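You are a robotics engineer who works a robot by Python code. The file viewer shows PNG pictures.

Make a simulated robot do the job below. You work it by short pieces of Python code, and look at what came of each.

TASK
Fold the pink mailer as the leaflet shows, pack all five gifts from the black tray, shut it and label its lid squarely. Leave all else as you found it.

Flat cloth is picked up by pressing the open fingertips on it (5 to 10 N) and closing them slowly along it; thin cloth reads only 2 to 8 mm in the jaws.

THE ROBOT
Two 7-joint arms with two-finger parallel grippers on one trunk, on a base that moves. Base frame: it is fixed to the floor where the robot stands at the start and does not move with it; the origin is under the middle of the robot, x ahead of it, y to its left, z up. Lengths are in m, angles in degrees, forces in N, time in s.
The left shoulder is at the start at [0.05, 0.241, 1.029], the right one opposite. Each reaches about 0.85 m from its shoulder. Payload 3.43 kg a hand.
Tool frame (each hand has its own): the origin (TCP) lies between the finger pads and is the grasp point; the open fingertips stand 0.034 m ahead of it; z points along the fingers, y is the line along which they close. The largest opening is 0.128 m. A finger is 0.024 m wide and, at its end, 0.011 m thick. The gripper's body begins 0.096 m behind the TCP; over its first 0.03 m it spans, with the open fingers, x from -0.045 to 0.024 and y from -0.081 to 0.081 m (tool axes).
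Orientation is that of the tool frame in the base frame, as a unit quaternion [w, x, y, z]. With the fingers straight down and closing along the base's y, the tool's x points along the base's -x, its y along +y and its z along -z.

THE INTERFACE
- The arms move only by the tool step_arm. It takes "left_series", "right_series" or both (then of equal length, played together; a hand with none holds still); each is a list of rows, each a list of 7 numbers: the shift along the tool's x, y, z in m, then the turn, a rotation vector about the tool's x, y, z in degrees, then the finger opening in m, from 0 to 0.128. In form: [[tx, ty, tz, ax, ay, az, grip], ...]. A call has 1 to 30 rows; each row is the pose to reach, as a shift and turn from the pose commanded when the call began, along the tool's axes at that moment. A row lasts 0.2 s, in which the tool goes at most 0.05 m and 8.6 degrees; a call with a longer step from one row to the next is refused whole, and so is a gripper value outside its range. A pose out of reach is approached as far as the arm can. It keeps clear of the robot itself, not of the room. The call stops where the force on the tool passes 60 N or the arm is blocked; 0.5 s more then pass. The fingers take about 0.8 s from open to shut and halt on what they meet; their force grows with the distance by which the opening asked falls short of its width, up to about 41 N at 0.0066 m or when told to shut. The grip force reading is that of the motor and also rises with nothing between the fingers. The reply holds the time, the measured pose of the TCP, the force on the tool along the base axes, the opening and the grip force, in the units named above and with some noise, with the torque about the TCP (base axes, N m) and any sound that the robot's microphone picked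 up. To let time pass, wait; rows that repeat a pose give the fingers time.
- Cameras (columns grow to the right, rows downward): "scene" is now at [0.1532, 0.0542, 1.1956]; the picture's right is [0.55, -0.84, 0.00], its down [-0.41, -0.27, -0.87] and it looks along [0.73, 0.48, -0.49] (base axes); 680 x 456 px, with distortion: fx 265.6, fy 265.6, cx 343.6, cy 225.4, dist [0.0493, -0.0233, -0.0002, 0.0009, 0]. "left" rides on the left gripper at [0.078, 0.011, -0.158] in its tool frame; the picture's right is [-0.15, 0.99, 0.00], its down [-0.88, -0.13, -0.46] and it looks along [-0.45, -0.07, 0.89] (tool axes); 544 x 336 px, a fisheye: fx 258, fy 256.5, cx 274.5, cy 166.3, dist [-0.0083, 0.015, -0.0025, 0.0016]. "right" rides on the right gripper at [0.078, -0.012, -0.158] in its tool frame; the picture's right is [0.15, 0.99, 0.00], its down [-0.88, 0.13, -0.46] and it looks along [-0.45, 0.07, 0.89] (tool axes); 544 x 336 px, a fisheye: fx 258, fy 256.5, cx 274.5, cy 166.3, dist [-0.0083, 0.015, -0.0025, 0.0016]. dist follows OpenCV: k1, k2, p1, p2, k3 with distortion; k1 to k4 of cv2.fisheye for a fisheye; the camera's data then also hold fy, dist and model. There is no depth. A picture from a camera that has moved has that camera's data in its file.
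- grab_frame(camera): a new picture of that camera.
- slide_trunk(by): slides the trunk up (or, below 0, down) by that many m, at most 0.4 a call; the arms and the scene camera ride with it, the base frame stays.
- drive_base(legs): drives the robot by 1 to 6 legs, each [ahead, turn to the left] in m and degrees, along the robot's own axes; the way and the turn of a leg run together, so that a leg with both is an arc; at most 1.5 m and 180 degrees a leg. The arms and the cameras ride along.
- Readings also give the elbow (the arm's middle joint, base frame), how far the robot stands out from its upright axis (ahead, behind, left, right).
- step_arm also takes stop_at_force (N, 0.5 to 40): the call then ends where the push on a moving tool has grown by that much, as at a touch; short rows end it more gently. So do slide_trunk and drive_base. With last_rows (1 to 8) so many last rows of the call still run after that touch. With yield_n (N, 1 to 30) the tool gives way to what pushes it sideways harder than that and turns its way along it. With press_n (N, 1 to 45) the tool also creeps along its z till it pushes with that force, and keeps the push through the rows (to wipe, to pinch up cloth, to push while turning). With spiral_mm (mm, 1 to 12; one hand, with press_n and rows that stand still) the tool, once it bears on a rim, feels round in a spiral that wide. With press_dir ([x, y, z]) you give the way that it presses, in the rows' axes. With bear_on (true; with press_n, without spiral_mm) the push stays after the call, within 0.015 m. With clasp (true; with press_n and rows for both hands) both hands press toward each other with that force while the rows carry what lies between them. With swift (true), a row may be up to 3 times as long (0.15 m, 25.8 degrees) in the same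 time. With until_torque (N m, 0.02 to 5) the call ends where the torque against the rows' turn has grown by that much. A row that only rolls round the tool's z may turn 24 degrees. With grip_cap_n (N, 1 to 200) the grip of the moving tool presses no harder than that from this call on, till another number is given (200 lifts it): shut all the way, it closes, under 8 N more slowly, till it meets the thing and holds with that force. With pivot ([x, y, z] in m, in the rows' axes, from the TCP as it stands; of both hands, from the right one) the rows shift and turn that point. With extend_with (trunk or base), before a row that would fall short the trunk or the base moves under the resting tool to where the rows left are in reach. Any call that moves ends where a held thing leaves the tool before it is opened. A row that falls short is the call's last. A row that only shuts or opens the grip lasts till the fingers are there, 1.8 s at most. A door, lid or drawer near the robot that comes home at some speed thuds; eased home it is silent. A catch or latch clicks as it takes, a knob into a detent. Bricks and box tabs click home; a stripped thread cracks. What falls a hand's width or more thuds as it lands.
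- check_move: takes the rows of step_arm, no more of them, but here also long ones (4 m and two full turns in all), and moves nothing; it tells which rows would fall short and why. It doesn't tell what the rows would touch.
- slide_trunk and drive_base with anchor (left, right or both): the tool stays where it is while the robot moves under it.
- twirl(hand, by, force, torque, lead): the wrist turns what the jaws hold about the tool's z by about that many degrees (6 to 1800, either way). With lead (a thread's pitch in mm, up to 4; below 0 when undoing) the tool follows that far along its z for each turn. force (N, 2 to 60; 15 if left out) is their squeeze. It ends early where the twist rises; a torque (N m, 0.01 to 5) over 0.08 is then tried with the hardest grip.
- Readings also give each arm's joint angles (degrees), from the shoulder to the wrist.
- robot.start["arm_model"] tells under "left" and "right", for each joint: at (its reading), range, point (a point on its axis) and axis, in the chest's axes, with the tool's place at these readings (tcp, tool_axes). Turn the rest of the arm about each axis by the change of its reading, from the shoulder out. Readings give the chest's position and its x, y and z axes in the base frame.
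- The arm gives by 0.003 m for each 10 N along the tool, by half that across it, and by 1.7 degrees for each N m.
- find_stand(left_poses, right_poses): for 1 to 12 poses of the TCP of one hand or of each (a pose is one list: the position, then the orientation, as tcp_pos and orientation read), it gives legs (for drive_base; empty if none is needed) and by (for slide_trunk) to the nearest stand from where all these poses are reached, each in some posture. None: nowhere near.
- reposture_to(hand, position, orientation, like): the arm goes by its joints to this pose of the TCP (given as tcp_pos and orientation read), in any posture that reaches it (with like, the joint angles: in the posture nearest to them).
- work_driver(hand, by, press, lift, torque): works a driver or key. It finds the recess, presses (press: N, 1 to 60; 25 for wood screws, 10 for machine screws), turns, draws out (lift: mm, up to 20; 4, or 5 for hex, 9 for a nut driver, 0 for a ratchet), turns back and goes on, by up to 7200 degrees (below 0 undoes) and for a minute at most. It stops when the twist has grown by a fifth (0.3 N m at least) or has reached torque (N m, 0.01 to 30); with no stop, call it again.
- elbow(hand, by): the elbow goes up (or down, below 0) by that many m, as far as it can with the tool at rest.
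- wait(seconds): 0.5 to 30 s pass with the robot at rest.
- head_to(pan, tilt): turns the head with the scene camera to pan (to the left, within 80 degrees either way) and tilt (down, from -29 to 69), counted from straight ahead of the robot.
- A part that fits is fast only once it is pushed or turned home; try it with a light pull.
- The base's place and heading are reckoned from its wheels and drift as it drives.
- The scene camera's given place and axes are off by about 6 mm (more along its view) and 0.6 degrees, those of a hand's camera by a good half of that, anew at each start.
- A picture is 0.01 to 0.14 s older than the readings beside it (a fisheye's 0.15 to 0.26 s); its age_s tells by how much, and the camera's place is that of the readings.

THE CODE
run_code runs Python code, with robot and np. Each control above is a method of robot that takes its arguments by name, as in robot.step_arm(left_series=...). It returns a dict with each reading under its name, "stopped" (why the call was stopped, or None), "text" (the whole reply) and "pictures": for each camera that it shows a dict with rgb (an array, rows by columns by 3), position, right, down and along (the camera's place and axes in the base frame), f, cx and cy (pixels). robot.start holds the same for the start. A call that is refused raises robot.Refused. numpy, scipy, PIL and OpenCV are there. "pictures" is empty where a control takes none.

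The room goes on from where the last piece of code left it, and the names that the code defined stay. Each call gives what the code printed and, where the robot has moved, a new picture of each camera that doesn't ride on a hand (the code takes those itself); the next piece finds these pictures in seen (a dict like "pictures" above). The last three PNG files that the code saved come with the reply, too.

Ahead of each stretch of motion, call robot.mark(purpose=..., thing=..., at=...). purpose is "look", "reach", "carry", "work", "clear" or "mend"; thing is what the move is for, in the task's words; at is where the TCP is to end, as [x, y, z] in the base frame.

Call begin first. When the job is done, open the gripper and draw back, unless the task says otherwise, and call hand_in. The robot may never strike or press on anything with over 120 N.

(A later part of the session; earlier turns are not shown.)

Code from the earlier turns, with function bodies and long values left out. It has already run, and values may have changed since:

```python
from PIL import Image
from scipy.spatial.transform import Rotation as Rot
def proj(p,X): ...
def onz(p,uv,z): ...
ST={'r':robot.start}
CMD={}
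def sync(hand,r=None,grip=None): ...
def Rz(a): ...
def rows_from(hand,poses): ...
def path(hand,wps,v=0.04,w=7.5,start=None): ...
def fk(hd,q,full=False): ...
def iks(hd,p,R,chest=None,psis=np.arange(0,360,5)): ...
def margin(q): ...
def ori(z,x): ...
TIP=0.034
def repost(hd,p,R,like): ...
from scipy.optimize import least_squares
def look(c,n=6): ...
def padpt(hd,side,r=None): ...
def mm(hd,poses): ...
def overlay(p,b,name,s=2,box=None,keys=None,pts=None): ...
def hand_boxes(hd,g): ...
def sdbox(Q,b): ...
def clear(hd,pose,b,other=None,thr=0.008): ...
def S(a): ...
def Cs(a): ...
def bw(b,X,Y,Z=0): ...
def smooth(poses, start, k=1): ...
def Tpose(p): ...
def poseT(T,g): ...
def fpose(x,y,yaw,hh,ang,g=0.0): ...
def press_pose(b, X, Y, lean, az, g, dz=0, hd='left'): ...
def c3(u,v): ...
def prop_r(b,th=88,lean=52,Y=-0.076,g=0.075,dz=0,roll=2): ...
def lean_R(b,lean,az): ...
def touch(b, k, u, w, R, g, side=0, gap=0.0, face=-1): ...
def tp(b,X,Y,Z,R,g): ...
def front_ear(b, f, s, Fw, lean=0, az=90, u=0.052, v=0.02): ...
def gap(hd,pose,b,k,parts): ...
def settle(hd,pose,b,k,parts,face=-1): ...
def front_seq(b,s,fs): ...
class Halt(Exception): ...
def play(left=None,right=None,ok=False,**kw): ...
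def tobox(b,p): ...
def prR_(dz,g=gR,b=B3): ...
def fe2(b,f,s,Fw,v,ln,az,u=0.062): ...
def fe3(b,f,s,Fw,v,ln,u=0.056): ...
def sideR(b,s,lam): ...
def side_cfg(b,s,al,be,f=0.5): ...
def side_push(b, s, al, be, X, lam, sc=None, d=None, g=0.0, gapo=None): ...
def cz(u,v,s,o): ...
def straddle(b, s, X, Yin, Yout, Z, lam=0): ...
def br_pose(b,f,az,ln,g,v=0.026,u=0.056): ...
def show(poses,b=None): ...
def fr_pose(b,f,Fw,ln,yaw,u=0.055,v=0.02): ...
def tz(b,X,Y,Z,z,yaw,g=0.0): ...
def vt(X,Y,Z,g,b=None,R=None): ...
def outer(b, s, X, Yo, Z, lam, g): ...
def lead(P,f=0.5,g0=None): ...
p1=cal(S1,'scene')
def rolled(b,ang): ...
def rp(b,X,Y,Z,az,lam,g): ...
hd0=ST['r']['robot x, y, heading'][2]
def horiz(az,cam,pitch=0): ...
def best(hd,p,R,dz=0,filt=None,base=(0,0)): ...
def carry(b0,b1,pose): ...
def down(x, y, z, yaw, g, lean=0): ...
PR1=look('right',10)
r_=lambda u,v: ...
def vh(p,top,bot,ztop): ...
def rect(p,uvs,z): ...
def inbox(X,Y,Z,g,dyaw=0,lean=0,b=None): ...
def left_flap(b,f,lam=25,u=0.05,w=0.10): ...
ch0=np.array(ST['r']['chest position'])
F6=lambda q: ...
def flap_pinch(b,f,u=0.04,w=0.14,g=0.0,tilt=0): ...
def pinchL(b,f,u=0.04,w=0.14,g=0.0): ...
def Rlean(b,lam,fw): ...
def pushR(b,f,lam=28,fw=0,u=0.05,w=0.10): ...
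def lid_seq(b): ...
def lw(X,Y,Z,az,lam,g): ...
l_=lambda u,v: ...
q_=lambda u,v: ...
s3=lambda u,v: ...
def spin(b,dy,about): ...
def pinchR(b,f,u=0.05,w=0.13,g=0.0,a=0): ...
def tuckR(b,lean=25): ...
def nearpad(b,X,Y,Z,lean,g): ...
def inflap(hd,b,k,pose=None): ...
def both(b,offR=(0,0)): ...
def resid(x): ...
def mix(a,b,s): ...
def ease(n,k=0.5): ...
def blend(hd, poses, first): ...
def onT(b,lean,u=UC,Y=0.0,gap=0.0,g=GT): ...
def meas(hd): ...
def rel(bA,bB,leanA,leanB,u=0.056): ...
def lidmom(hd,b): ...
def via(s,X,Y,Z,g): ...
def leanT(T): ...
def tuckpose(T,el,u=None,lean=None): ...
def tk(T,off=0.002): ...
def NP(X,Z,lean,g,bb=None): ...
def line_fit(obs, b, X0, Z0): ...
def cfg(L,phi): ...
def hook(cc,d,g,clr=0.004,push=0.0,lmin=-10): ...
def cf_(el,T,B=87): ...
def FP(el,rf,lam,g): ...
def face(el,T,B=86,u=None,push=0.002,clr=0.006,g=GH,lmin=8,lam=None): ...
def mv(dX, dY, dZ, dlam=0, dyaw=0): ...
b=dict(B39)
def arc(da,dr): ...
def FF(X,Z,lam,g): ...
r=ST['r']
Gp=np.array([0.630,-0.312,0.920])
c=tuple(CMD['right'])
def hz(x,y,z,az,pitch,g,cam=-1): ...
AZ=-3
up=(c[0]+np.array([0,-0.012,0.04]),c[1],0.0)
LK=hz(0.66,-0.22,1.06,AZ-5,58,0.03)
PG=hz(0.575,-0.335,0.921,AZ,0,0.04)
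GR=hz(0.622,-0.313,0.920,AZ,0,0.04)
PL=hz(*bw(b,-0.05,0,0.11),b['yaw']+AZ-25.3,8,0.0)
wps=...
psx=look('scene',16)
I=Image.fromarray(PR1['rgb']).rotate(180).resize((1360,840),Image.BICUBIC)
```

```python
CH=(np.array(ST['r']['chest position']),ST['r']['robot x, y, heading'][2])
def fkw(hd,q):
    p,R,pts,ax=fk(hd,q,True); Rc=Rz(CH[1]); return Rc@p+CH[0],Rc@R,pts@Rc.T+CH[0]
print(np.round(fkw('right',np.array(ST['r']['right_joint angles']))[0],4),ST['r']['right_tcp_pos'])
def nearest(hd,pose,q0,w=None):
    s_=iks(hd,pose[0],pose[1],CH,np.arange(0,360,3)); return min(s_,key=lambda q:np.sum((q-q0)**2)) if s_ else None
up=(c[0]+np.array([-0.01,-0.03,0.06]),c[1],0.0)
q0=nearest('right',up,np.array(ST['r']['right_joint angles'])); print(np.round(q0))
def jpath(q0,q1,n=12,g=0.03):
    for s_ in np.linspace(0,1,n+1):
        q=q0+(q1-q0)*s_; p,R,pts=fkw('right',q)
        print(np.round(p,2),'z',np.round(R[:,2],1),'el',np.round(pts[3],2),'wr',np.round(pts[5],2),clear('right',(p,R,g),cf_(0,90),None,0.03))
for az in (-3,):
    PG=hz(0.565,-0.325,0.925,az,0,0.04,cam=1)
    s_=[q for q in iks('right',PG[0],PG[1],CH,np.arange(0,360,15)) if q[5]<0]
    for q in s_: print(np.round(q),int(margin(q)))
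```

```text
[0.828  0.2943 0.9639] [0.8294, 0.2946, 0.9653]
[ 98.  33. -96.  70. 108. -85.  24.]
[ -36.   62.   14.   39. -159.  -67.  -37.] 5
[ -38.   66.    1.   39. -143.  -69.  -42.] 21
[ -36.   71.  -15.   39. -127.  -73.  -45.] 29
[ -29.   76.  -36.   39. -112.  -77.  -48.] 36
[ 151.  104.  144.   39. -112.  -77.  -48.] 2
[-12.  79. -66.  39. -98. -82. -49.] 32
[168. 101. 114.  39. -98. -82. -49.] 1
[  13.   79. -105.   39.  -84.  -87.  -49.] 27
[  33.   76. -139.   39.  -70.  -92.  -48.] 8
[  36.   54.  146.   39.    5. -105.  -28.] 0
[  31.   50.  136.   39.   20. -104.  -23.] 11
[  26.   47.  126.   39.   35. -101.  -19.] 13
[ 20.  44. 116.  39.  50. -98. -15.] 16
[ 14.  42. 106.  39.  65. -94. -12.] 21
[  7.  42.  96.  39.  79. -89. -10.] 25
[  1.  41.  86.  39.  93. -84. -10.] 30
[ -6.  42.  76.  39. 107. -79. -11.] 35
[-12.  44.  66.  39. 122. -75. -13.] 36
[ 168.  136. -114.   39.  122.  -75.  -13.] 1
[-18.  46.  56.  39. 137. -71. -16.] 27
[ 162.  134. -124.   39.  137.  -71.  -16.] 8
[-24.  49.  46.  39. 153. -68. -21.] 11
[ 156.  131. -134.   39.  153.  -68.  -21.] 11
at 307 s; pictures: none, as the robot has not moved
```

```python
jpath(q0,np.array([-6,42,76,39,107,-79,-11.]))
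print()
jpath(q0,np.array([-12,79,-66,39,-98,-82,-49.]))
```

```text
[0.82 0.26 1.03] z [-0.   0.2 -1. ] el [0.58 0.05 1.25] wr [0.83 0.21 1.26] {}
[0.83 0.29 1.04] z [-0.   0.4 -0.9] el [0.58 0.04 1.22] wr [0.84 0.2  1.25] {}
[0.84 0.3  1.05] z [-0.   0.6 -0.8] el [0.57 0.04 1.18] wr [0.84 0.16 1.24] {}
[0.86 0.29 1.06] z [ 0.1  0.7 -0.7] el [0.56 0.03 1.15] wr [0.84 0.11 1.22] {}
[0.87 0.26 1.06] z [ 0.1  0.8 -0.5] el [0.55 0.03 1.11] wr [0.84 0.06 1.19] {}
[0.88 0.21 1.06] z [ 0.3  0.9 -0.4] el [0.53 0.02 1.08] wr [ 0.82 -0.    1.15] {}
[0.89 0.14 1.04] z [ 0.4  0.9 -0.2] el [0.5  0.01 1.06] wr [ 0.79 -0.07  1.1 ] {}
[0.87 0.06 1.02] z [ 0.6  0.8 -0.1] el [0.47 0.01 1.04] wr [ 0.74 -0.13  1.05] {}
[ 0.85 -0.02  0.99] z [ 0.7  0.7 -0.1] el [ 0.44 -0.    1.02] wr [ 0.68 -0.18  1.01] {}
[ 0.8  -0.1   0.96] z [ 0.8  0.5 -0. ] el [ 0.4  -0.01  1.  ] wr [ 0.6  -0.23  0.97] {'f-3/disp': 18.6, 'body/tray': 24.4, 'body/disp': -21.0, 'block/disp': 21.6, 'flange/disp': 13.9, 'wrist/disp': 12.7}
[ 0.74 -0.18  0.94] z [ 0.9  0.4 -0. ] el [ 0.37 -0.01  1.  ] wr [ 0.52 -0.27  0.94] {'f-1/disp': -8.2, 'f-2/disp': -13.0, 'f-3/disp': -14.3, 'body/table': 23.2, 'body/tray': 15.8, 'body/disp': -32.8, 'block/disp': -5.2, 'flange/disp': 5.3}
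[ 0.66 -0.26  0.93] z [ 1.   0.2 -0. ] el [ 0.33 -0.02  1.  ] wr [ 0.42 -0.3   0.93] {'f+1/disp': 17.7, 'f+2/disp': 18.0, 'f+3/disp': 19.5, 'f-1/disp': -23.3, 'f-2/disp': -27.9, 'f-3/disp': 6.5, 'body/table': 14.3}
[ 0.56 -0.32  0.92] z [ 1. -0. -0.] el [ 0.29 -0.02  1.  ] wr [ 0.33 -0.31  0.93] {'f+1/disp': 25.7, 'f-1/disp': 20.7}

[0.82 0.26 1.03] z [-0.   0.2 -1. ] el [0.58 0.05 1.25] wr [0.83 0.21 1.26] {}
[0.84 0.17 0.95] z [ 0.  0. -1.] el [0.57 0.03 1.21] wr [0.84 0.17 1.19] {}
[0.83 0.07 0.88] z [ 0.  -0.2 -1. ] el [0.55 0.01 1.17] wr [0.83 0.12 1.11] {'f+1/table': -4.6, 'f+1/tray': -12.5, 'f+2/table': 27.4, 'f+2/tray': 2.4, 'f-1/table': 4.7, 'f-1/tray': -12.0, 'f-2/tray': 12.8}
[ 0.81 -0.04  0.84] z [-0.  -0.5 -0.9] el [ 0.53 -0.    1.14] wr [0.81 0.07 1.05] {'f+1/table': -8.7, 'f+1/tray': 16.3, 'f+2/table': -12.3, 'f+2/tray': -12.3, 'f+3/table': 11.2, 'f+3/tray': -12.4, 'f-1/table': -12.3, 'f-1/tray': -2.1, 'f-2/table': -6.8, 'f-2/tray': -12.4, 'f-3/tray': 7.7, 'body/tray': 13.5}
[ 0.76 -0.14  0.82] z [-0.  -0.7 -0.7] el [ 0.5  -0.02  1.11] wr [0.77 0.02 0.98] {'f+1/table': 14.3, 'f+2/table': -12.2, 'f+2/tray': 7.3, 'f+3/table': -12.4, 'f+3/tray': -12.2, 'f-1/table': -10.9, 'f-1/tray': 14.1, 'f-1/disp': 22.3, 'f-2/table': -12.2, 'f-2/tray': -12.5, 'f-2/disp': 17.7, 'f-3/table': 2.7, 'f-3/tray': -11.5, 'body/table': -12.3, 'body/tray': -11.9, 'block/table': 7.6, 'block/tray': -12.5, 'flange/tray': 9.5}
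[ 0.71 -0.23  0.82] z [-0.1 -0.9 -0.5] el [ 0.47 -0.03  1.09] wr [ 0.73 -0.03  0.93] {'f+1/table': 10.2, 'f+2/table': -11.2, 'f+2/tray': 17.1, 'f+2/disp': 13.8, 'f+3/table': -12.5, 'f+3/tray': -10.1, 'f+3/disp': 7.6, 'f-1/table': -11.4, 'f-1/disp': 7.4, 'f-2/table': -12.2, 'f-2/tray': 18.0, 'f-2/disp': -17.3, 'f-3/table': -7.1, 'f-3/tray': -12.2, 'f-3/disp': -22.2, 'body/table': -12.4, 'body/tray': -12.5, 'body/disp': 0.4, 'block/table': -12.2, 'block/tray': -12.4, 'flange/table': -6.1, 'flange/tray': -12.4, 'wrist/table': 17.3, 'wrist/tray': -7.7}
[ 0.66 -0.3   0.84] z [-0.  -1.  -0.2] el [ 0.44 -0.05  1.08] wr [ 0.67 -0.07  0.89] {'f+1/table': -12.3, 'f+1/disp': 7.5, 'f+2/table': -12.2, 'f+2/disp': -1.3, 'f+3/table': -12.5, 'f+3/tray': 27.2, 'f+3/disp': -10.8, 'f-1/table': -11.9, 'f-1/disp': -17.3, 'f-2/table': -7.6, 'f-2/disp': -29.1, 'f-3/table': 0.8, 'f-3/disp': -35.3, 'body/table': -12.4, 'body/tray': -11.5, 'body/disp': -35.6, 'block/table': -12.4, 'block/tray': -9.3, 'block/disp': -10.0, 'flange/table': -12.2, 'flange/tray': -12.5, 'flange/disp': 5.7, 'wrist/table': -11.9, 'wrist/tray': -12.5, 'cam/disp': 15.8, 'brk/tray': 24.6}
[ 0.63 -0.35  0.88] z [ 0.1 -1.   0.1] el [ 0.41 -0.06  1.08] wr [ 0.61 -0.12  0.86] {'f+1/table': 9.5, 'f+1/disp': 7.0, 'f+2/table': 2.9, 'f+2/disp': 3.2, 'f+3/table': -2.6, 'f+3/disp': 5.9, 'f-1/table': 25.5, 'f-1/disp': 0.9, 'f-2/table': 20.8, 'f-2/disp': -33.6, 'f-3/table': 16.1, 'f-3/disp': -34.8, 'body/table': -12.5, 'body/tray': 27.4, 'body/disp': -36.0, 'block/table': -12.3, 'block/disp': -9.0, 'flange/table': -12.4, 'flange/tray': -12.4, 'flange/disp': -25.9, 'wrist/table': -12.5, 'wrist/tray': -12.5, 'wrist/disp': 24.1, 'cam/disp': 16.6, 'brk/tray': 18.7, 'brk/disp': 4.7}
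[ 0.6  -0.38  0.92] z [ 0.3 -0.9  0.3] el [ 0.38 -0.07  1.08] wr [ 0.54 -0.16  0.84] {'f+3/table': 28.1, 'f-1/disp': 21.6, 'f-2/disp': -7.0, 'f-3/table': 28.7, 'f-3/disp': -6.5, 'body/table': 3.0, 'body/disp': -27.0, 'block/table': -12.5, 'block/disp': 12.4, 'flange/table': -12.4, 'flange/tray': 12.7, 'flange/disp': 16.0, 'wrist/table': -11.6, 'wrist/tray': 9.0}
[ 0.6  -0.38  0.95] z [ 0.5 -0.8  0.4] el [ 0.35 -0.08  1.09] wr [ 0.48 -0.21  0.85] {'f-2/disp': 11.5, 'f-3/disp': 16.9, 'body/table': -3.6, 'body/disp': 10.1, 'block/table': 15.4, 'flange/table': 23.1}
[ 0.59 -0.37  0.96] z [ 0.7 -0.5  0.4] el [ 0.33 -0.09  1.1 ] wr [ 0.42 -0.25  0.86] {'f-1/disp': 27.7, 'f-2/disp': 20.8, 'body/table': 17.2}
[ 0.59 -0.35  0.95] z [ 0.9 -0.3  0.3] el [ 0.31 -0.1   1.12] wr [ 0.37 -0.28  0.89] {'f-1/disp': 15.0, 'f-2/disp': 20.7}
[ 0.57 -0.33  0.93] z [ 1.  -0.1  0. ] el [ 0.3  -0.1   1.14] wr [ 0.33 -0.31  0.93] {'f+1/disp': 28.1, 'f-1/disp': 18.2}
at 307 s; pictures: none, as the robot has not moved
```

```python
for pose in (hz(0.64,-0.24,1.05,0,12,0.04,cam=1),hz(0.62,-0.27,1.03,-3,10,0.04,cam=1)):
    s_=[q for q in iks('right',pose[0],pose[1],CH,np.arange(0,360,10)) if q[5]<0 and q[4]>0 and q[0]<120 and margin(q)>15]
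    for q in s_:
        P_=[fkw('right',q0+(q-q0)*t) for t in np.linspace(0,1,21)]
        ln=sum(np.linalg.norm(P_[i+1][0]-P_[i][0]) for i in range(20)); rot=sum(np.degrees(Rot.from_matrix(P_[i][1].T@P_[i+1][1]).magnitude()) for i in range(20))
        cl_=min([1e3]+[v for p,R,_ in P_[1:] for v in clear('right',(p,R,0.03),None,None,0.1).values()])
        print(np.round(q),int(margin(q)),'len',round(ln,2),'rot',round(rot),'minz',round(min(p[0][2] for p in P_),2),'clear',cl_)
    print()
qa=nearest('right',hz(0.63,-0.30,1.0,-3,0,0,cam=1),np.array([-6,42,76,39,107,-79,-11.])); qb=np.array([15,1,-64,104,116,88,-20.])
qb=nearest('right',hz(0.77,0.39,1.01,-18,8,0,cam=1),qb); print(np.round(qa),np.round(qb)); jpath(qa,qb,10,0.0)
```

```text
[-29.  43.  64.  88. 107. -53.  33.] 36 len 0.75 rot 146 minz 0.99 clear 36.1
[-38.  46.  62.  88. 116. -46.  29.] 28 len 0.75 rot 149 minz 0.97 clear 23.6
[-46.  49.  62.  88. 127. -40.  24.] 19 len 0.75 rot 153 minz 0.95 clear 18.2
[ 18.  29.  80.  88.  63. -94.  29.] 20 len 0.84 rot 137 minz 1.03 clear 67.6
[ 11.  31.  77.  88.  70. -88.  32.] 27 len 0.82 rot 137 minz 1.03 clear 70.7
[  3.  32.  73.  88.  77. -81.  34.] 34 len 0.8 rot 138 minz 1.03 clear 73.7
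[ -5.  34.  70.  88.  84. -74.  35.] 40 len 0.78 rot 140 minz 1.03 clear 76.4
[-13.  37.  68.  88.  91. -67.  35.] 48 len 0.77 rot 142 minz 1.02 clear 62.9
[-21.  40.  65.  88.  98. -60.  34.] 45 len 0.76 rot 144 minz 1.02 clear 49.5

[-34.  43.  63.  82. 117. -49.  23.] 32 len 0.79 rot 153 minz 0.97 clear 3.8
[-42.  46.  61.  82. 128. -43.  18.] 24 len 0.79 rot 156 minz 0.95 clear 3.9
[-50.  49.  59.  82. 141. -38.  10.] 16 len 0.79 rot 160 minz 0.93 clear -2.0
[  27.   30.   90.   82.   54. -100.   19.] 15 len 0.91 rot 139 minz 1.03 clear 74.7
[ 19.  30.  86.  82.  62. -94.  22.] 21 len 0.89 rot 139 minz 1.03 clear 57.5
[ 12.  31.  82.  82.  70. -88.  25.] 27 len 0.87 rot 140 minz 1.03 clear 56.3
[  4.  32.  78.  82.  77. -81.  27.] 33 len 0.85 rot 142 minz 1.03 clear 61.5
[ -3.  34.  75.  82.  84. -75.  28.] 40 len 0.83 rot 143 minz 1.03 clear 60.4
[-11.  35.  71.  82.  91. -68.  28.] 46 len 0.81 rot 145 minz 1.02 clear 45.5
[-18.  38.  68.  82.  99. -61.  28.] 47 len 0.8 rot 147 minz 1.01 clear 30.0
[-26.  40.  65.  82. 108. -55.  26.] 40 len 0.8 rot 150 minz 0.99 clear 14.2

[ -3.  37.  71.  64. 101. -69.   8.] [ 20.   1. -57. 107. 119.  87. -27.]
[ 0.63 -0.3   1.  ] z [ 1.  -0.1  0. ] el [ 0.3  -0.    0.98] wr [ 0.39 -0.29  1.  ] {}
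[ 0.7  -0.27  0.98] z [ 1.  -0.1  0. ] el [0.32 0.02 0.97] wr [ 0.46 -0.25  0.98] {'body/disp': 14.1}
[ 0.76 -0.23  0.97] z [ 1.  -0.2  0. ] el [0.33 0.03 0.95] wr [ 0.53 -0.19  0.96] {'f-2/disp': 25.9, 'f-3/disp': 22.8, 'body/tray': 20.0, 'body/disp': -26.8, 'block/disp': 19.0, 'flange/disp': 5.5, 'brk/disp': 28.4}
[ 0.82 -0.17  0.96] z [ 1.  -0.2  0.1] el [0.34 0.05 0.94] wr [ 0.59 -0.12  0.95] {'f-2/disp': 21.3, 'f-3/disp': 19.1, 'body/tray': 6.4, 'body/disp': 0.1, 'block/disp': 10.3, 'flange/disp': 4.2, 'wrist/disp': 13.3}
[ 0.87 -0.1   0.96] z [ 1.  -0.2  0.1] el [0.36 0.08 0.94] wr [ 0.64 -0.04  0.94] {'body/table': 27.2, 'body/tray': 2.2, 'wrist/tray': 22.7}
[ 0.89 -0.01  0.96] z [ 1.  -0.3  0.1] el [0.37 0.1  0.93] wr [0.67 0.05 0.94] {'body/tray': 5.5, 'wrist/tray': 24.1}
[0.91 0.08 0.97] z [ 0.9 -0.3  0.1] el [0.38 0.12 0.93] wr [0.68 0.15 0.95] {'f+1/leaflet': 23.6, 'f-1/leaflet': 22.9, 'body/tray': 16.8}
[0.9  0.16 0.98] z [ 0.9 -0.3  0.1] el [0.4  0.14 0.92] wr [0.68 0.24 0.97] {'cam/F': 6.0, 'brk/F': 20.6, 'cam/FR': 8.2, 'brk/FR': 21.5, 'cam/lid': 6.6, 'brk/lid': 26.7, 'cam/DR': 7.3, 'brk/DR': 28.7, 'cam/T': 6.6, 'brk/T': 29.8, 'cam/R': 7.2, 'brk/R': 19.0, 'cam/Rs': 7.0, 'brk/Rs': 19.8, 'cam/Ri': 7.0, 'brk/Ri': 22.3}
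[0.87 0.25 1.  ] z [ 0.9 -0.3  0. ] el [0.41 0.17 0.92] wr [0.65 0.33 0.99] {'body/F': -10.9, 'flange/F': 24.6, 'cam/F': 29.2, 'body/FR': -9.8, 'body/lid': -8.4, 'flange/lid': 27.3, 'cam/lid': 29.4, 'body/DR': -5.9, 'body/T': -4.1, 'flange/T': 27.3, 'cam/T': 29.4, 'body/R': -10.8, 'body/Rs': -10.9, 'body/Ri': -10.9}
[0.83 0.33 1.  ] z [ 0.9 -0.3 -0.1] el [0.42 0.19 0.92] wr [0.61 0.4  1.02] {'body/F': 7.1, 'body/lid': 12.3, 'body/T': 12.3}
[0.77 0.39 1.01] z [ 0.9 -0.3 -0.1] el [0.42 0.21 0.93] wr [0.55 0.46 1.04] {}
at 307 s; pictures: none, as the robot has not moved
```

```python
B43=dict(cf_(-0.7,88,87),DL=89.5,DR=89.5); b=B43
sync('left',ST['r'],grip=0.068); sync('right',ST['r'],grip=0.0)
def Lw(X,Y,Z,lam,fw,g,bb=None):
    bb=bb or b; z=np.array([S(fw),-S(lam)*Cs(fw),-Cs(lam)*Cs(fw)]); return tp(bb,X,Y,Z,Rz(bb['yaw'])@ori(z,[0,1,0]),g)
W=Lw(0.02,0.01,0.185,14,12,0.0)
cL=tuple(CMD['left'])
Lr=smooth(path('left',[FF(-0.054,0.100,37,0.068),FF(-0.045,0.140,28,0.05),Lw(-0.03,0.005,0.165,8,18,0.02),W],0.035,8),cL,1)
cR=tuple(CMD['right'])
up=(cR[0]+np.array([-0.01,-0.03,0.068]),cR[1],0.03)
Rr=smooth(path('right',[(cR[0]+np.array([0,-0.001,0.018]),cR[1],0.0),(cR[0]+np.array([-0.002,-0.012,0.042]),cR[1],0.0),up],0.03,8),cR,0)
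n=max(len(Lr),len(Rr))+2; Lr=(Lr+[Lr[-1]]*n)[:n]; Rr=(Rr+[Rr[-1]]*n)[:n]
for i in range(n-2): print(i,clear('left',Lr[i],b,Rr[i],0.01),clear('right',Rr[i],b,None,0.005))
t=robot.check_move(left_series=rows_from('left',Lr),right_series=rows_from('right',Rr))['text']; print(t,mm('left',[W])); assert 'every row' in t
robot.mark(purpose='clear',thing='pink mailer',at=[float(v) for v in W[0]])
r=play(left=Lr,right=Rr)
ps=look('scene'); pl=look('left'); pr=look('right')
overlay(ps,None,'s.png',6,box=(90,200,300,390)); overlay(pl,b,'l.png',2,keys=('lid','F','Ls','Rs'))
```

```text
0 {} {}
1 {} {}
2 {} {}
3 {} {}
4 {} {}
5 {} {}
6 {} {}
every row is in reach [37]
  left pos [0.8322 0.4472 1.068 ] F [0.3, 0.2, -0.1] T [-0.01, -0.02, 0.02] w 0.0 ff 17.3 err [ 4.5 -0.4 -0.8] 0.5
  right pos [0.8175 0.265  1.0165] F [-0.2, 0.1, 0.2] T [0.01, 0.01, 0.04] w 0.0302 ff 0.0 err [ -1.9   0.4 -16.8] 1.2
  > left_mean force: [0.16, -0.02, -0.01]
  > right_mean force: [-0.17, 0.13, -0.13]
  > left joints allow a turn about the tool's z of: [150.0, -190.0]
  > right joints allow a turn about the tool's z of: [150.0, -190.0]
  > stops so far: 1, the hardest at 63 N
at 309 s; pictures: scene, s.png, l.png
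```

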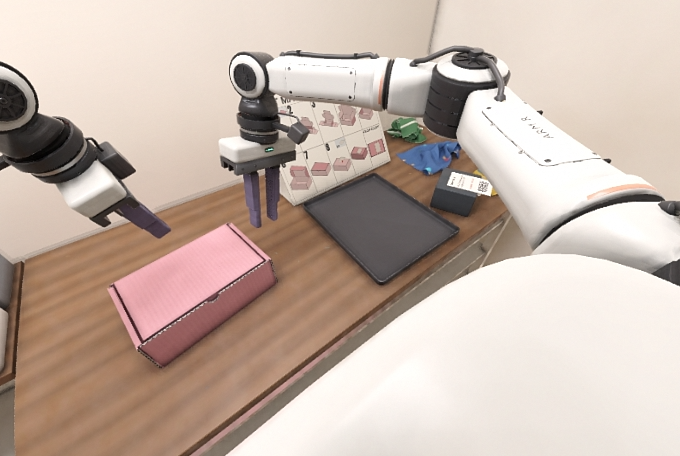

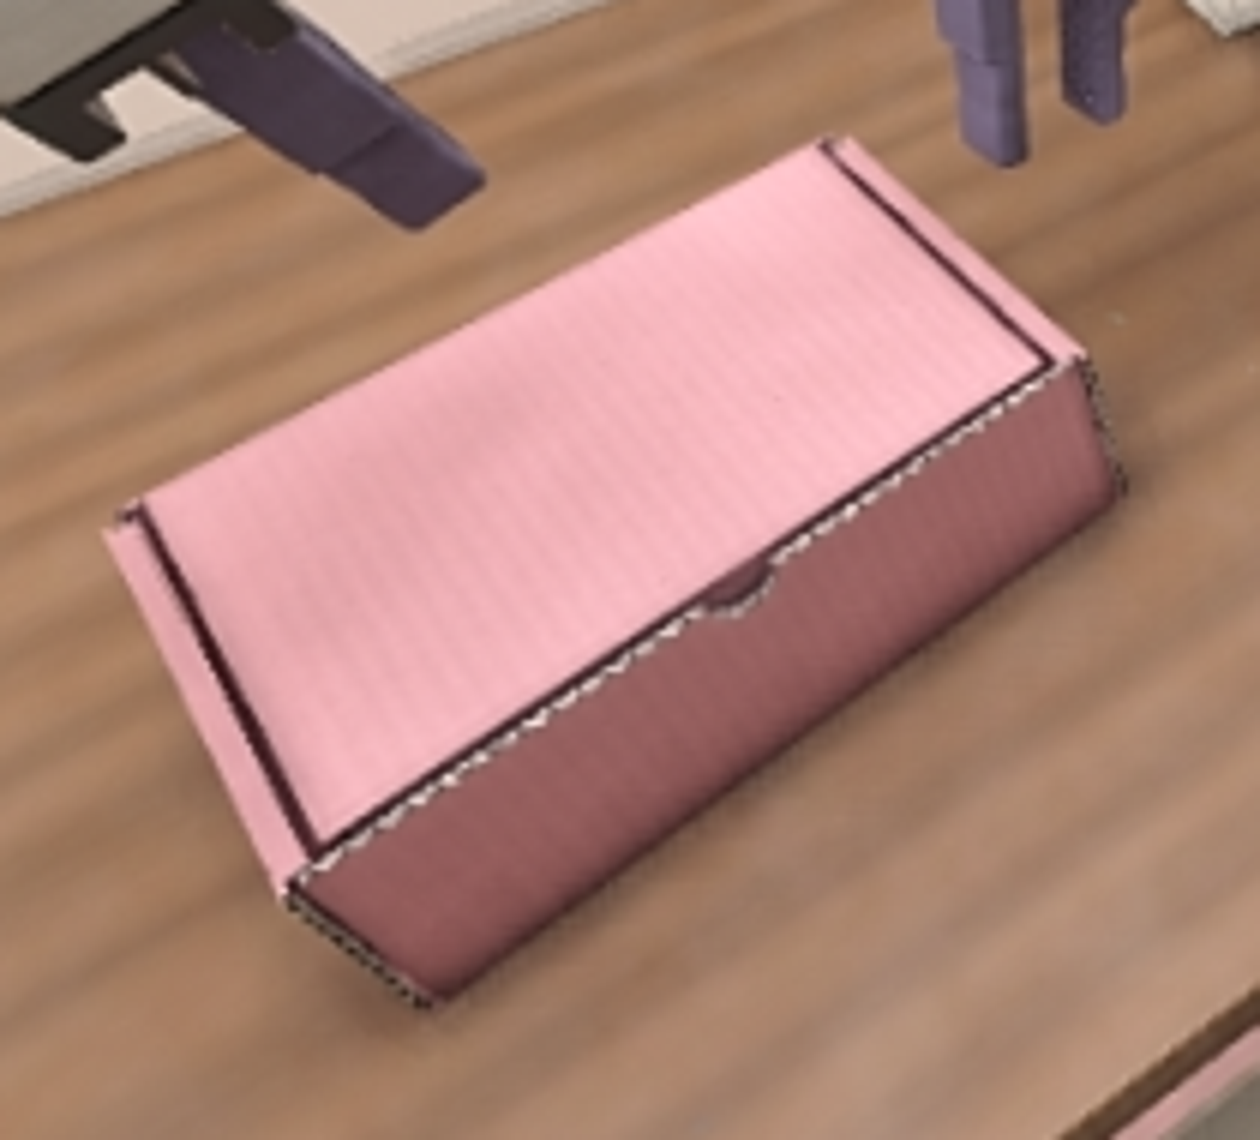

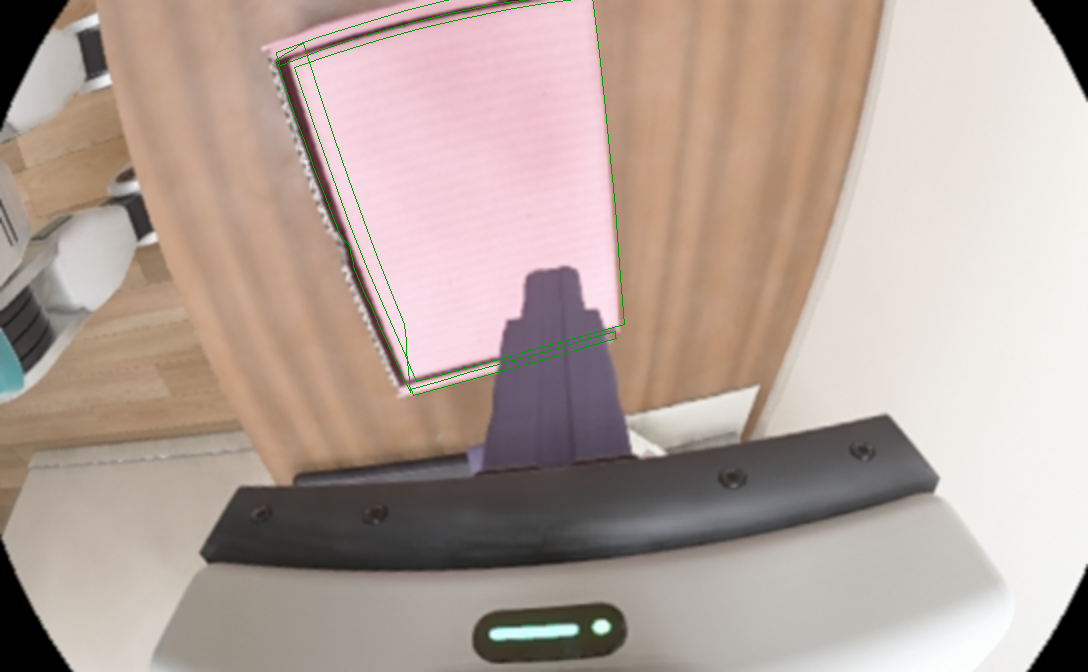

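```python
sync('right',ST['r'],grip=0.03); sync('left',ST['r'],grip=0.0)
CH=(np.array(ST['r']['chest position']),ST['r']['robot x, y, heading'][2])
q0=np.array(ST['r']['right_joint angles'])
MID=hz(0.625,-0.255,1.045,-2,10,0.03,cam=1)
q1=nearest('right',MID,np.array([-2,34,72,86,83,-76,32.])); print(q0,np.round(q1))
worst={}
for t in np.linspace(0,1,41):
    p,R,pts=fkw('right',q0+(q1-q0)*t)
    for k,v in clear('right',(p,R,0.03),b,meas('left'),0.08).items():
        k=k.split('/')[-1]; worst[k]=min(worst.get(k,1e3),v)
print(worst)
assert min(worst.values())>25
robot.mark(purpose='reach',thing='label',at=[0.622,-0.313,0.92])
r=repost('right',MID[0],MID[1],q1)
ps=look('scene'); pr=look('right')
overlay(pr,None,'r.png',2)
```

```text
[ 97.6  33.1 -97.   71.1 107.7 -84.7  24.3] [ -2.  32.  75.  87.  82. -77.  31.]
{'F': 64.3, 'FR': 56.6, 'BR': 67.0, 'lid': 55.0, 'DR': 55.0, 'T': 65.7, 'R': 50.8, 'Rs': 50.8, 'Ri': 52.3, 'leaflet': 72.3, 'disp': 75.2}
  right pos [ 0.6244 -0.254   1.0457] F [0.4, 0.3, 0.3] T [0.01, 0.0, 0.0] w 0.0302 ff 0.0 err [-0.6  1.   0.7] 0.2
  > stops so far: 1, the hardest at 63 N
  q [-40.0, 44.1, 64.0, 87.3, 120.3, -45.2, 25.0]
at 314 s; pictures: scene, r.png
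```

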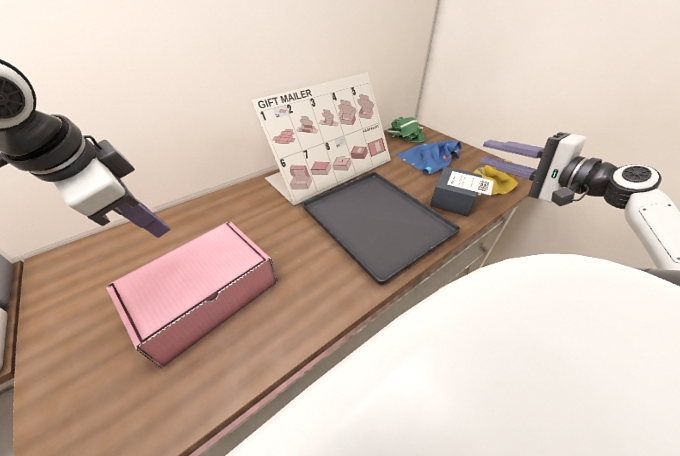

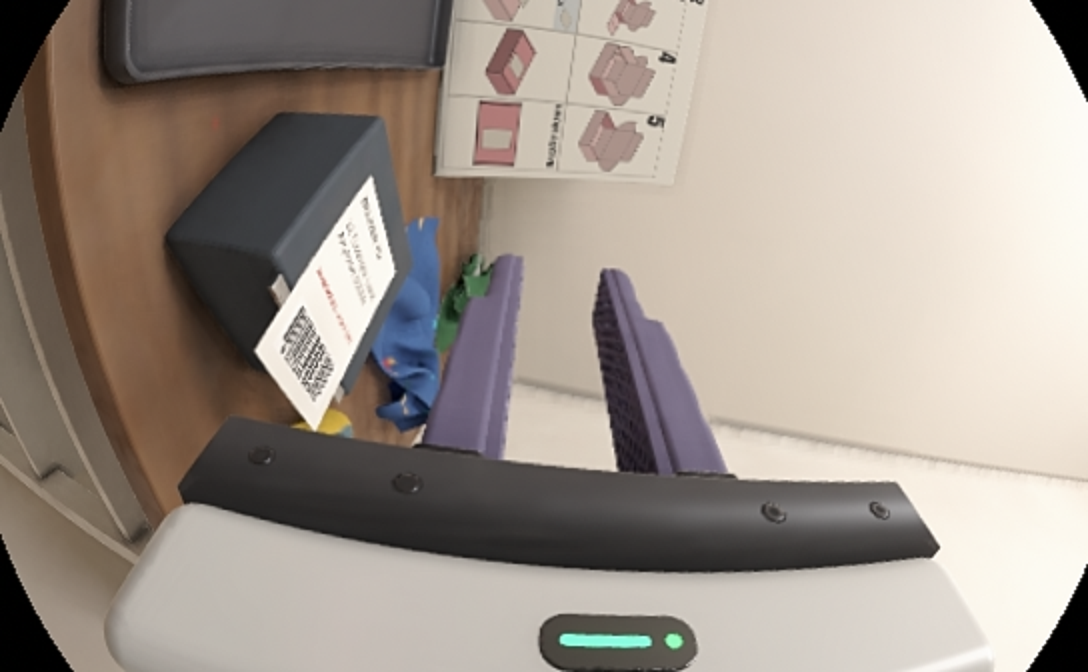

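```python
pr=look('right',12); ps=look('scene',12); PRL=pr; PSL=ps
overlay(pr,None,'r.png',8,box=(75,45,220,225)); overlay(pr,None,'r2.png',20,box=(225,40,275,92)); 
A_=Image.fromarray(ps['rgb']).crop((420,155,505,225)).resize((850,700),Image.BICUBIC); B_=Image.fromarray(psx['rgb']).crop((420,155,505,225)).resize((850,700),Image.BICUBIC)
I=Image.new('RGB',(1700,700)); I.paste(A_,(0,0)); I.paste(B_,(850,0)); I.save('s.png')
```

```text
at 314 s; pictures: r.png, r2.png, s.png
```

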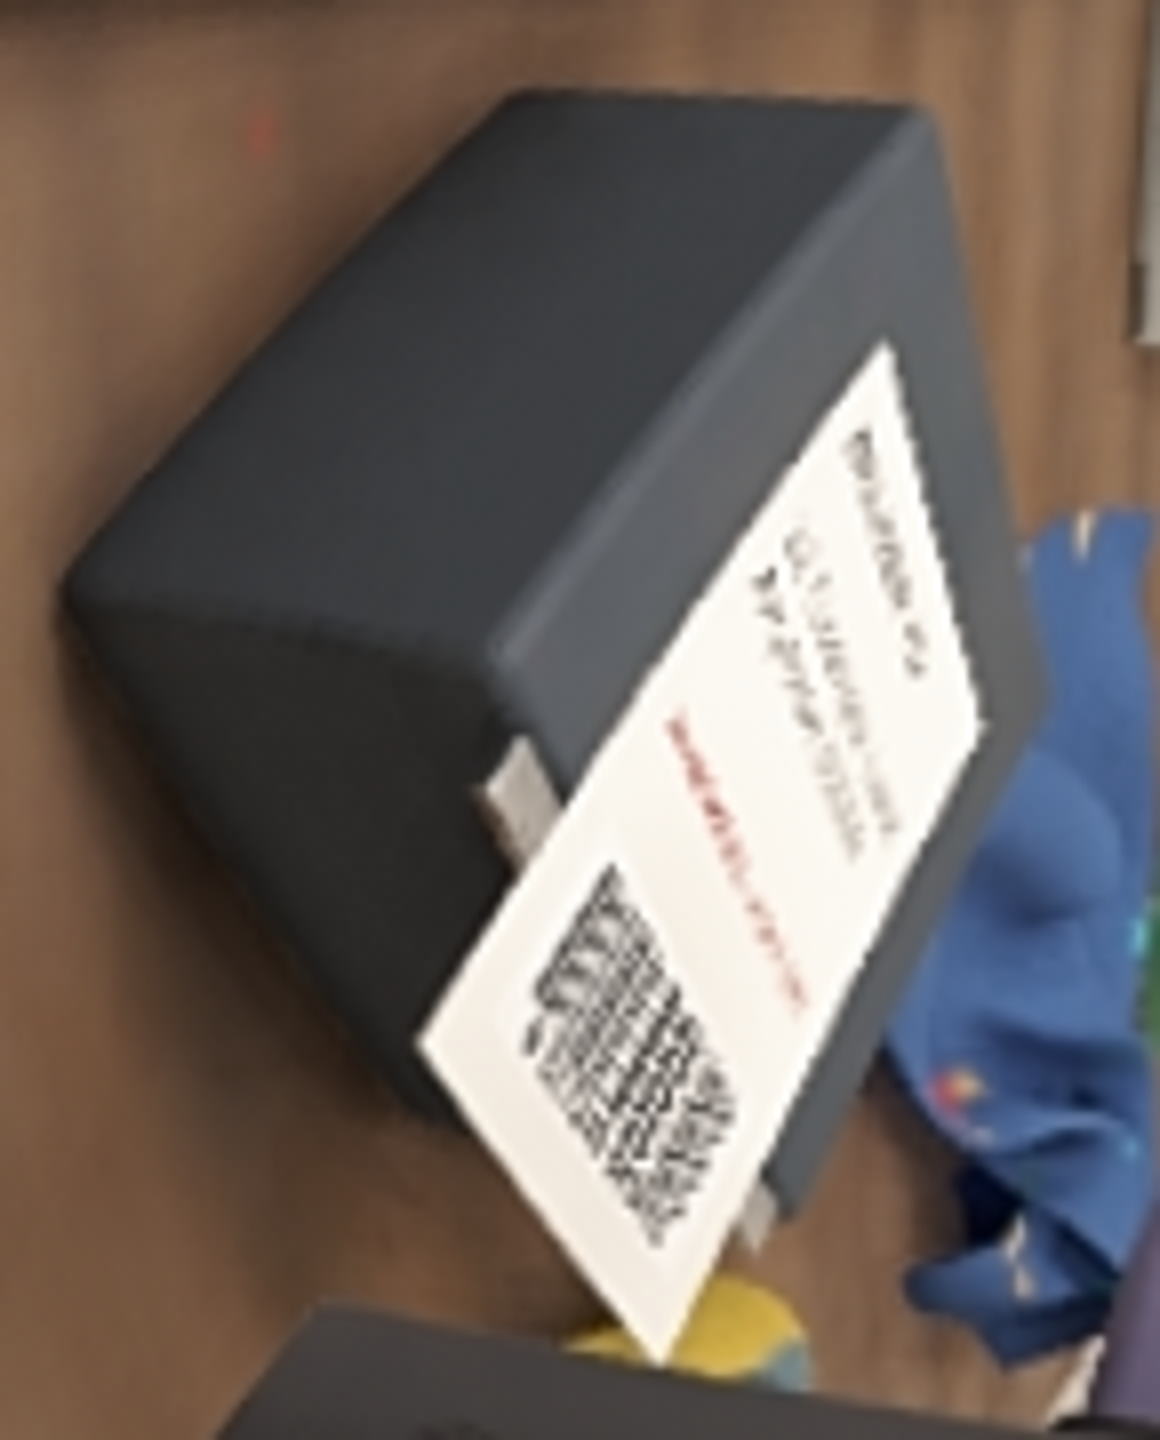

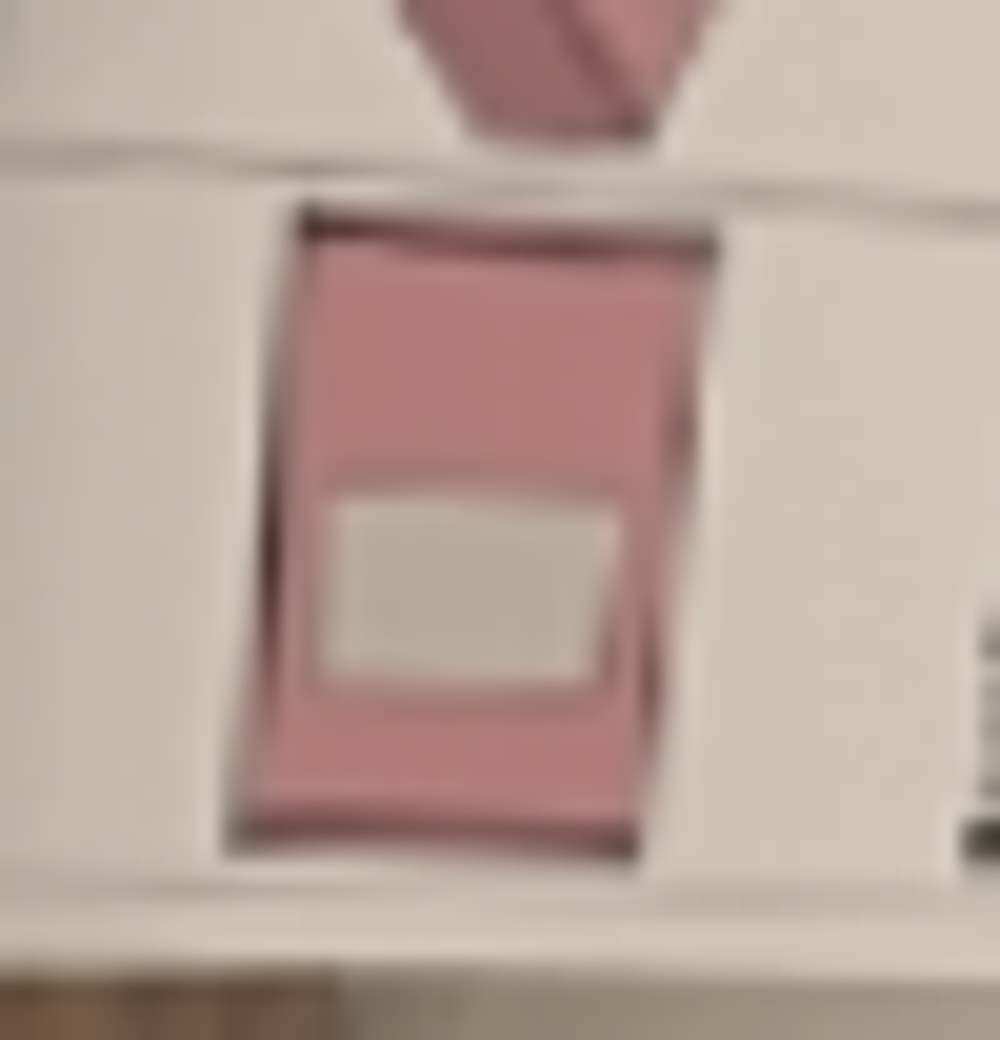

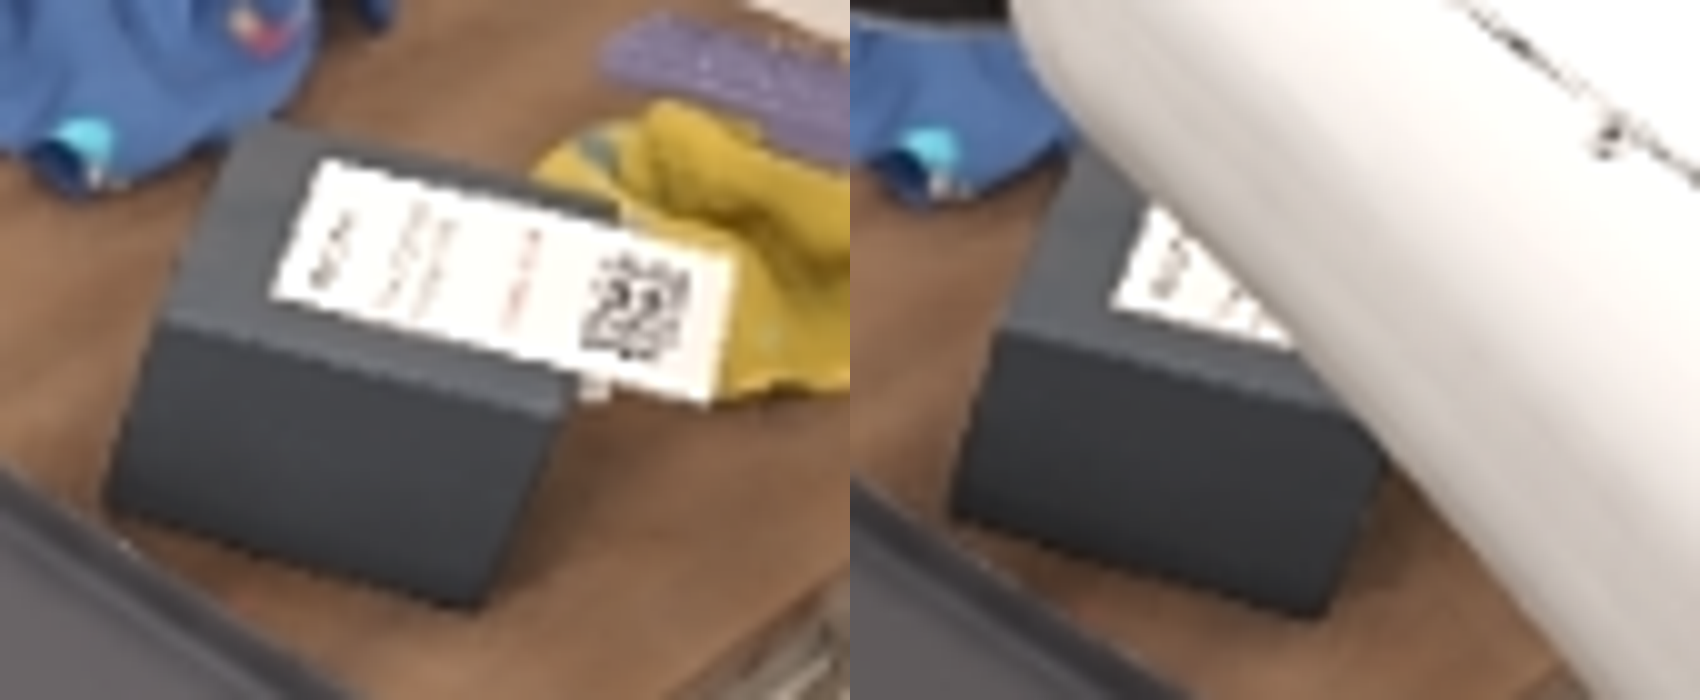

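```python
oR=(75,45); oS=(420,155)
cr=[cz(885,340,8,oR),cz(988,722,8,oR),cz(661,1368,8,oR),cz(416,1046,8,oR)]
cs=[cz(270,296,10,oS),cz(323,155,10,oS),cz(742,258,10,oS),cz(712,408,10,oS)]
def lab(x):
    R=Rz(x[3]); L,Wd=x[4],x[5]
    return np.array([np.array(x[:3])+R@np.array([sx*L/2,sy*Wd/2,0]) for sx,sy in ((1,1),(1,-1),(-1,-1),(-1,1))])
def res(x):
    Q=lab(x); return np.r_[(proj(pr,Q)-np.array(cr)).ravel(),0.7*(proj(ps,Q)-np.array(cs)).ravel()]
s=least_squares(res,[0.675,-0.291,0.92,25,0.116,0.074],x_scale=[.001,.001,.001,1,.001,.001]); LB0=s.x; print(np.round(s.x,4),np.round(s.fun,1))
for z_ in (0.915,0.92,0.925):
    Q=np.array([onz(pr,uv,z_) for uv in cr]); print(z_,np.round(Q.mean(0),4),np.round(np.linalg.norm(Q-np.roll(Q,1,0),axis=1),4),np.round(np.degrees(np.arctan2(*(Q[0]+Q[1]-Q[2]-Q[3])[[1,0]])),1))
Rl=Rz(LB0[3])
for uv in ((485,787),(526,738),(757,1250),(778,1208)):
    print(np.round(Rl.T@(onz(pr,cz(*uv,8,oR),LB0[2]-0.002)-LB0[:3]),4))
print('foot',np.round(Rl.T@(onz(pr,cz(62,590,8,oR),0.85)-LB0[:3]),4),'top corner',np.round(Rl.T@(onz(pr,cz(490,660,8,oR),LB0[2]-0.002)-LB0[:3]),4))
print(ST['r']['chest position'])
```

```text
[ 0.6767 -0.2938  0.9247 25.6014  0.1166  0.0773] [ 0.  -0.5 -1.   0.1 -0.2  0.   0.2  0.   0.  -1.   0.1 -0.3  0.1 -0.7  0.2 -1.1]
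Traceback (most recent call last):
  File "code209", line 11, in <module>
    Q=np.array([onz(pr,uv,z_) for uv in cr]); print(z_,np.round(Q.mean(0),4),np.round(np.linalg.norm(Q-np.roll(Q,1,0),axis=1),4),np.round(np.degrees(np.arctan2(*(Q[0]+Q[1]-Q[2]-Q[3])[[1,0]])),1))
                                                                                                                                                                 ~~~~~~~~~~~~~~~~~~~~~^^^^^^^
IndexError: index 1 is out of bounds for axis 0 with size 1
at 314 s; pictures: none, as the robot has not moved
```

```python
oz=lambda p,uv,z: np.array(onz(p,uv,z)).reshape(3)
for z_ in (0.915,0.92,0.925):
    Q=np.array([oz(pr,uv,z_) for uv in cr]); v=Q[0]+Q[1]-Q[2]-Q[3]; print(z_,np.round(Q.mean(0),4),np.round(np.linalg.norm(Q-np.roll(Q,1,0),axis=1),4),np.round(np.degrees(np.arctan2(v[1],v[0])),1))
Rl=Rz(LB0[3])
for uv in ((485,787),(526,738),(757,1250),(778,1208)):
    print(np.round(Rl.T@(oz(pr,cz(*uv,8,oR),LB0[2]-0.002)-LB0[:3]),4))
print('foot',np.round(Rl.T@(oz(pr,cz(62,590,8,oR),0.85)-LB0[:3]),4),'top corner',np.round(Rl.T@(oz(pr,cz(490,660,8,oR),LB0[2]-0.002)-LB0[:3]),4))
print(ST['r']['chest position'],ST['r']['trunk travel left (down, up)'])
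CH=(np.array(ST['r']['chest position']),ST['r']['robot x, y, heading'][2])
for AZ in (-3,0,3,6,9):
    R=horiz(AZ,1,0); tipc=LB0[:3]+Rl@np.array([-0.038,0.0,0]); G=tipc-TIP*R[:,2]
    s_=[q for q in iks('right',G,R,CH,np.arange(0,360,10)) if q[5]<0 and q[4]>0 and q[0]<100]
    s2=[q for q in iks('right',G-0.03*R[:,2],R,CH,np.arange(0,360,10)) if q[5]<0 and q[4]>0 and q[0]<100]
    print(AZ,np.round(G,4),[(int(margin(q)),np.round(q)) for q in sorted(s_,key=margin)[-1:]],[int(margin(q)) for q in sorted(s2,key=margin)[-1:]])
```

```text
0.915 [ 0.6928 -0.3034  0.915 ] [0.1252 0.0849 0.1274 0.0837] 25.0
0.92 [ 0.6849 -0.2987  0.92  ] [0.1207 0.0818 0.1229 0.0807] 25.0
0.925 [ 0.6771 -0.294   0.925 ] [0.1163 0.0788 0.1184 0.0778] 25.0
[-0.0325  0.0491 -0.002 ]
[-0.0244  0.0479 -0.002 ]
[-0.0318 -0.0541 -0.002 ]
[-0.0243 -0.0546 -0.002 ]
foot [-0.0236  0.0574 -0.0747] top corner [-0.0242  0.0597 -0.002 ]
[0.258, 0.4383, 1.2129] [-0.385, 0.016]
-3 [ 0.6085 -0.3085  0.9247] [(44, array([ -9.,  40.,  63.,  47., 120., -68., -10.]))] [42]
0 [ 0.6085 -0.3103  0.9247] [(37, array([ -8.,  44.,  60.,  40., 122., -73., -12.]))] [39]
3 [ 0.6085 -0.312   0.9247] [(27, array([ -9.,  51.,  49.,  30., 135., -76., -18.]))] [28]
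6 [ 0.6087 -0.3138  0.9247] [] []
9 [ 0.6089 -0.3156  0.9247] [] []
at 314 s; pictures: none, as the robot has not moved
```

```python
sync('right',ST['r'],grip=0.03); c=tuple(CMD['right']); AZ=0
def atlab(s,dz=0,g=0.03,L=None,pitch=0):
    L=LB0 if L is None else L; R=horiz(AZ,1,pitch); return (np.array(L[:3])+Rz(L[3])@np.array([s,0,dz])-TIP*R[:,2],R,g)
PG=atlab(-0.077,-0.001)
Rr=smooth(path('right',[hz(0.585,-0.305,1.0,-1,5,0.03,cam=1),atlab(-0.082,0.025),PG],0.04,8),c,1)
lp=np.array([LB0[:3]+Rl@np.array([a,e,0]) for a in np.linspace(-0.058,0.058,25) for e in np.linspace(-0.039,0.039,17)])
for q in Rr: print(np.round(q[0],3),round(min(sdbox((lp-q[0])@q[1],bx).min() for bx in hand_boxes('right',0.03).values())*1000),{k:v for k,v in clear('right',q,None,None,0.02).items() if 'disp' not in k})
test=Rr+[atlab(-0.040),atlab(-0.045,0.03),hz(0.62,-0.27,1.03,-2,0,0,cam=1),hz(0.68,-0.1,1.04,-5,3,0,cam=1),hz(0.74,0.15,1.04,-10,5,0,cam=1),hz(0.75,0.39,1.02,-15,7,0,cam=1),hz(0.755,0.40,0.955,-15,7,0,cam=1)]
print(len(Rr),robot.check_move(right_series=rows_from('right',test))['text'])
```

```text
[ 0.605 -0.279  1.023] 68 {}
[ 0.588 -0.302  0.999] 46 {}
[ 0.577 -0.317  0.975] 24 {}
[ 0.572 -0.326  0.949] 15 {}
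[ 0.573 -0.327  0.924] 20 {}
5 every row is in reach
at 314 s; pictures: scene
```

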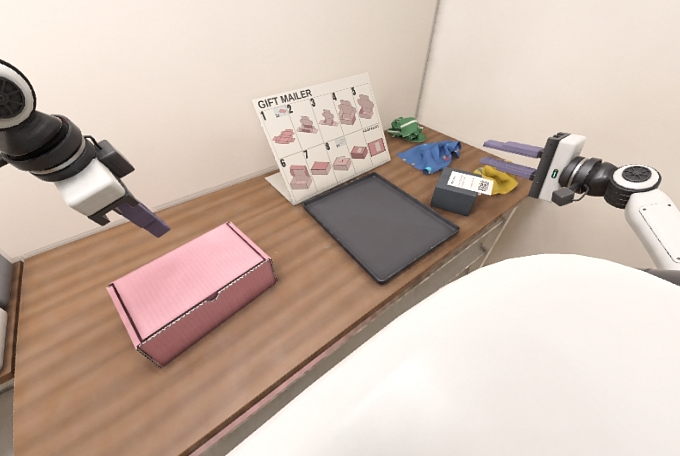

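```python
robot.mark(purpose='reach',thing='label',at=[float(v) for v in atlab(-0.040)[0]])
r=play(right=Rr+[Rr[-1]]*2); print(r['right_joint angles'],r['chest position'])
pr=look('right',10); ps=look('scene')
overlay(pr,None,'r.png',7,box=(200,70,350,220),pts=np.vstack([lab(LB0),padpt('right',1),padpt('right',-1)]))
overlay(ps,None,'s.png',8,box=(420,140,580,260),pts=np.vstack([lab(LB0),padpt('right',1),padpt('right',-1)]))
```

```text
right pos [ 0.5747 -0.3296  0.9239] F [-0.7, 0.5, 0.1] T [0.02, -0.01, -0.03] w 0.0302 ff 0.1 err [ 1.4 -2.5  0.2] 0.4
  > left_mean force: [-0.03, -0.32, 0.22]
  > right_mean force: [-0.16, -0.12, -0.42]
  > right joints allow a turn about the tool's z of: [190.0, -150.0]
  > stops so far: 1, the hardest at 63 N
[-10.1, 51.4, 57.0, 25.5, 130.2, -79.2, -18.6] [0.2581, 0.4394, 1.2144]
at 316 s; pictures: scene, r.png, s.png
```

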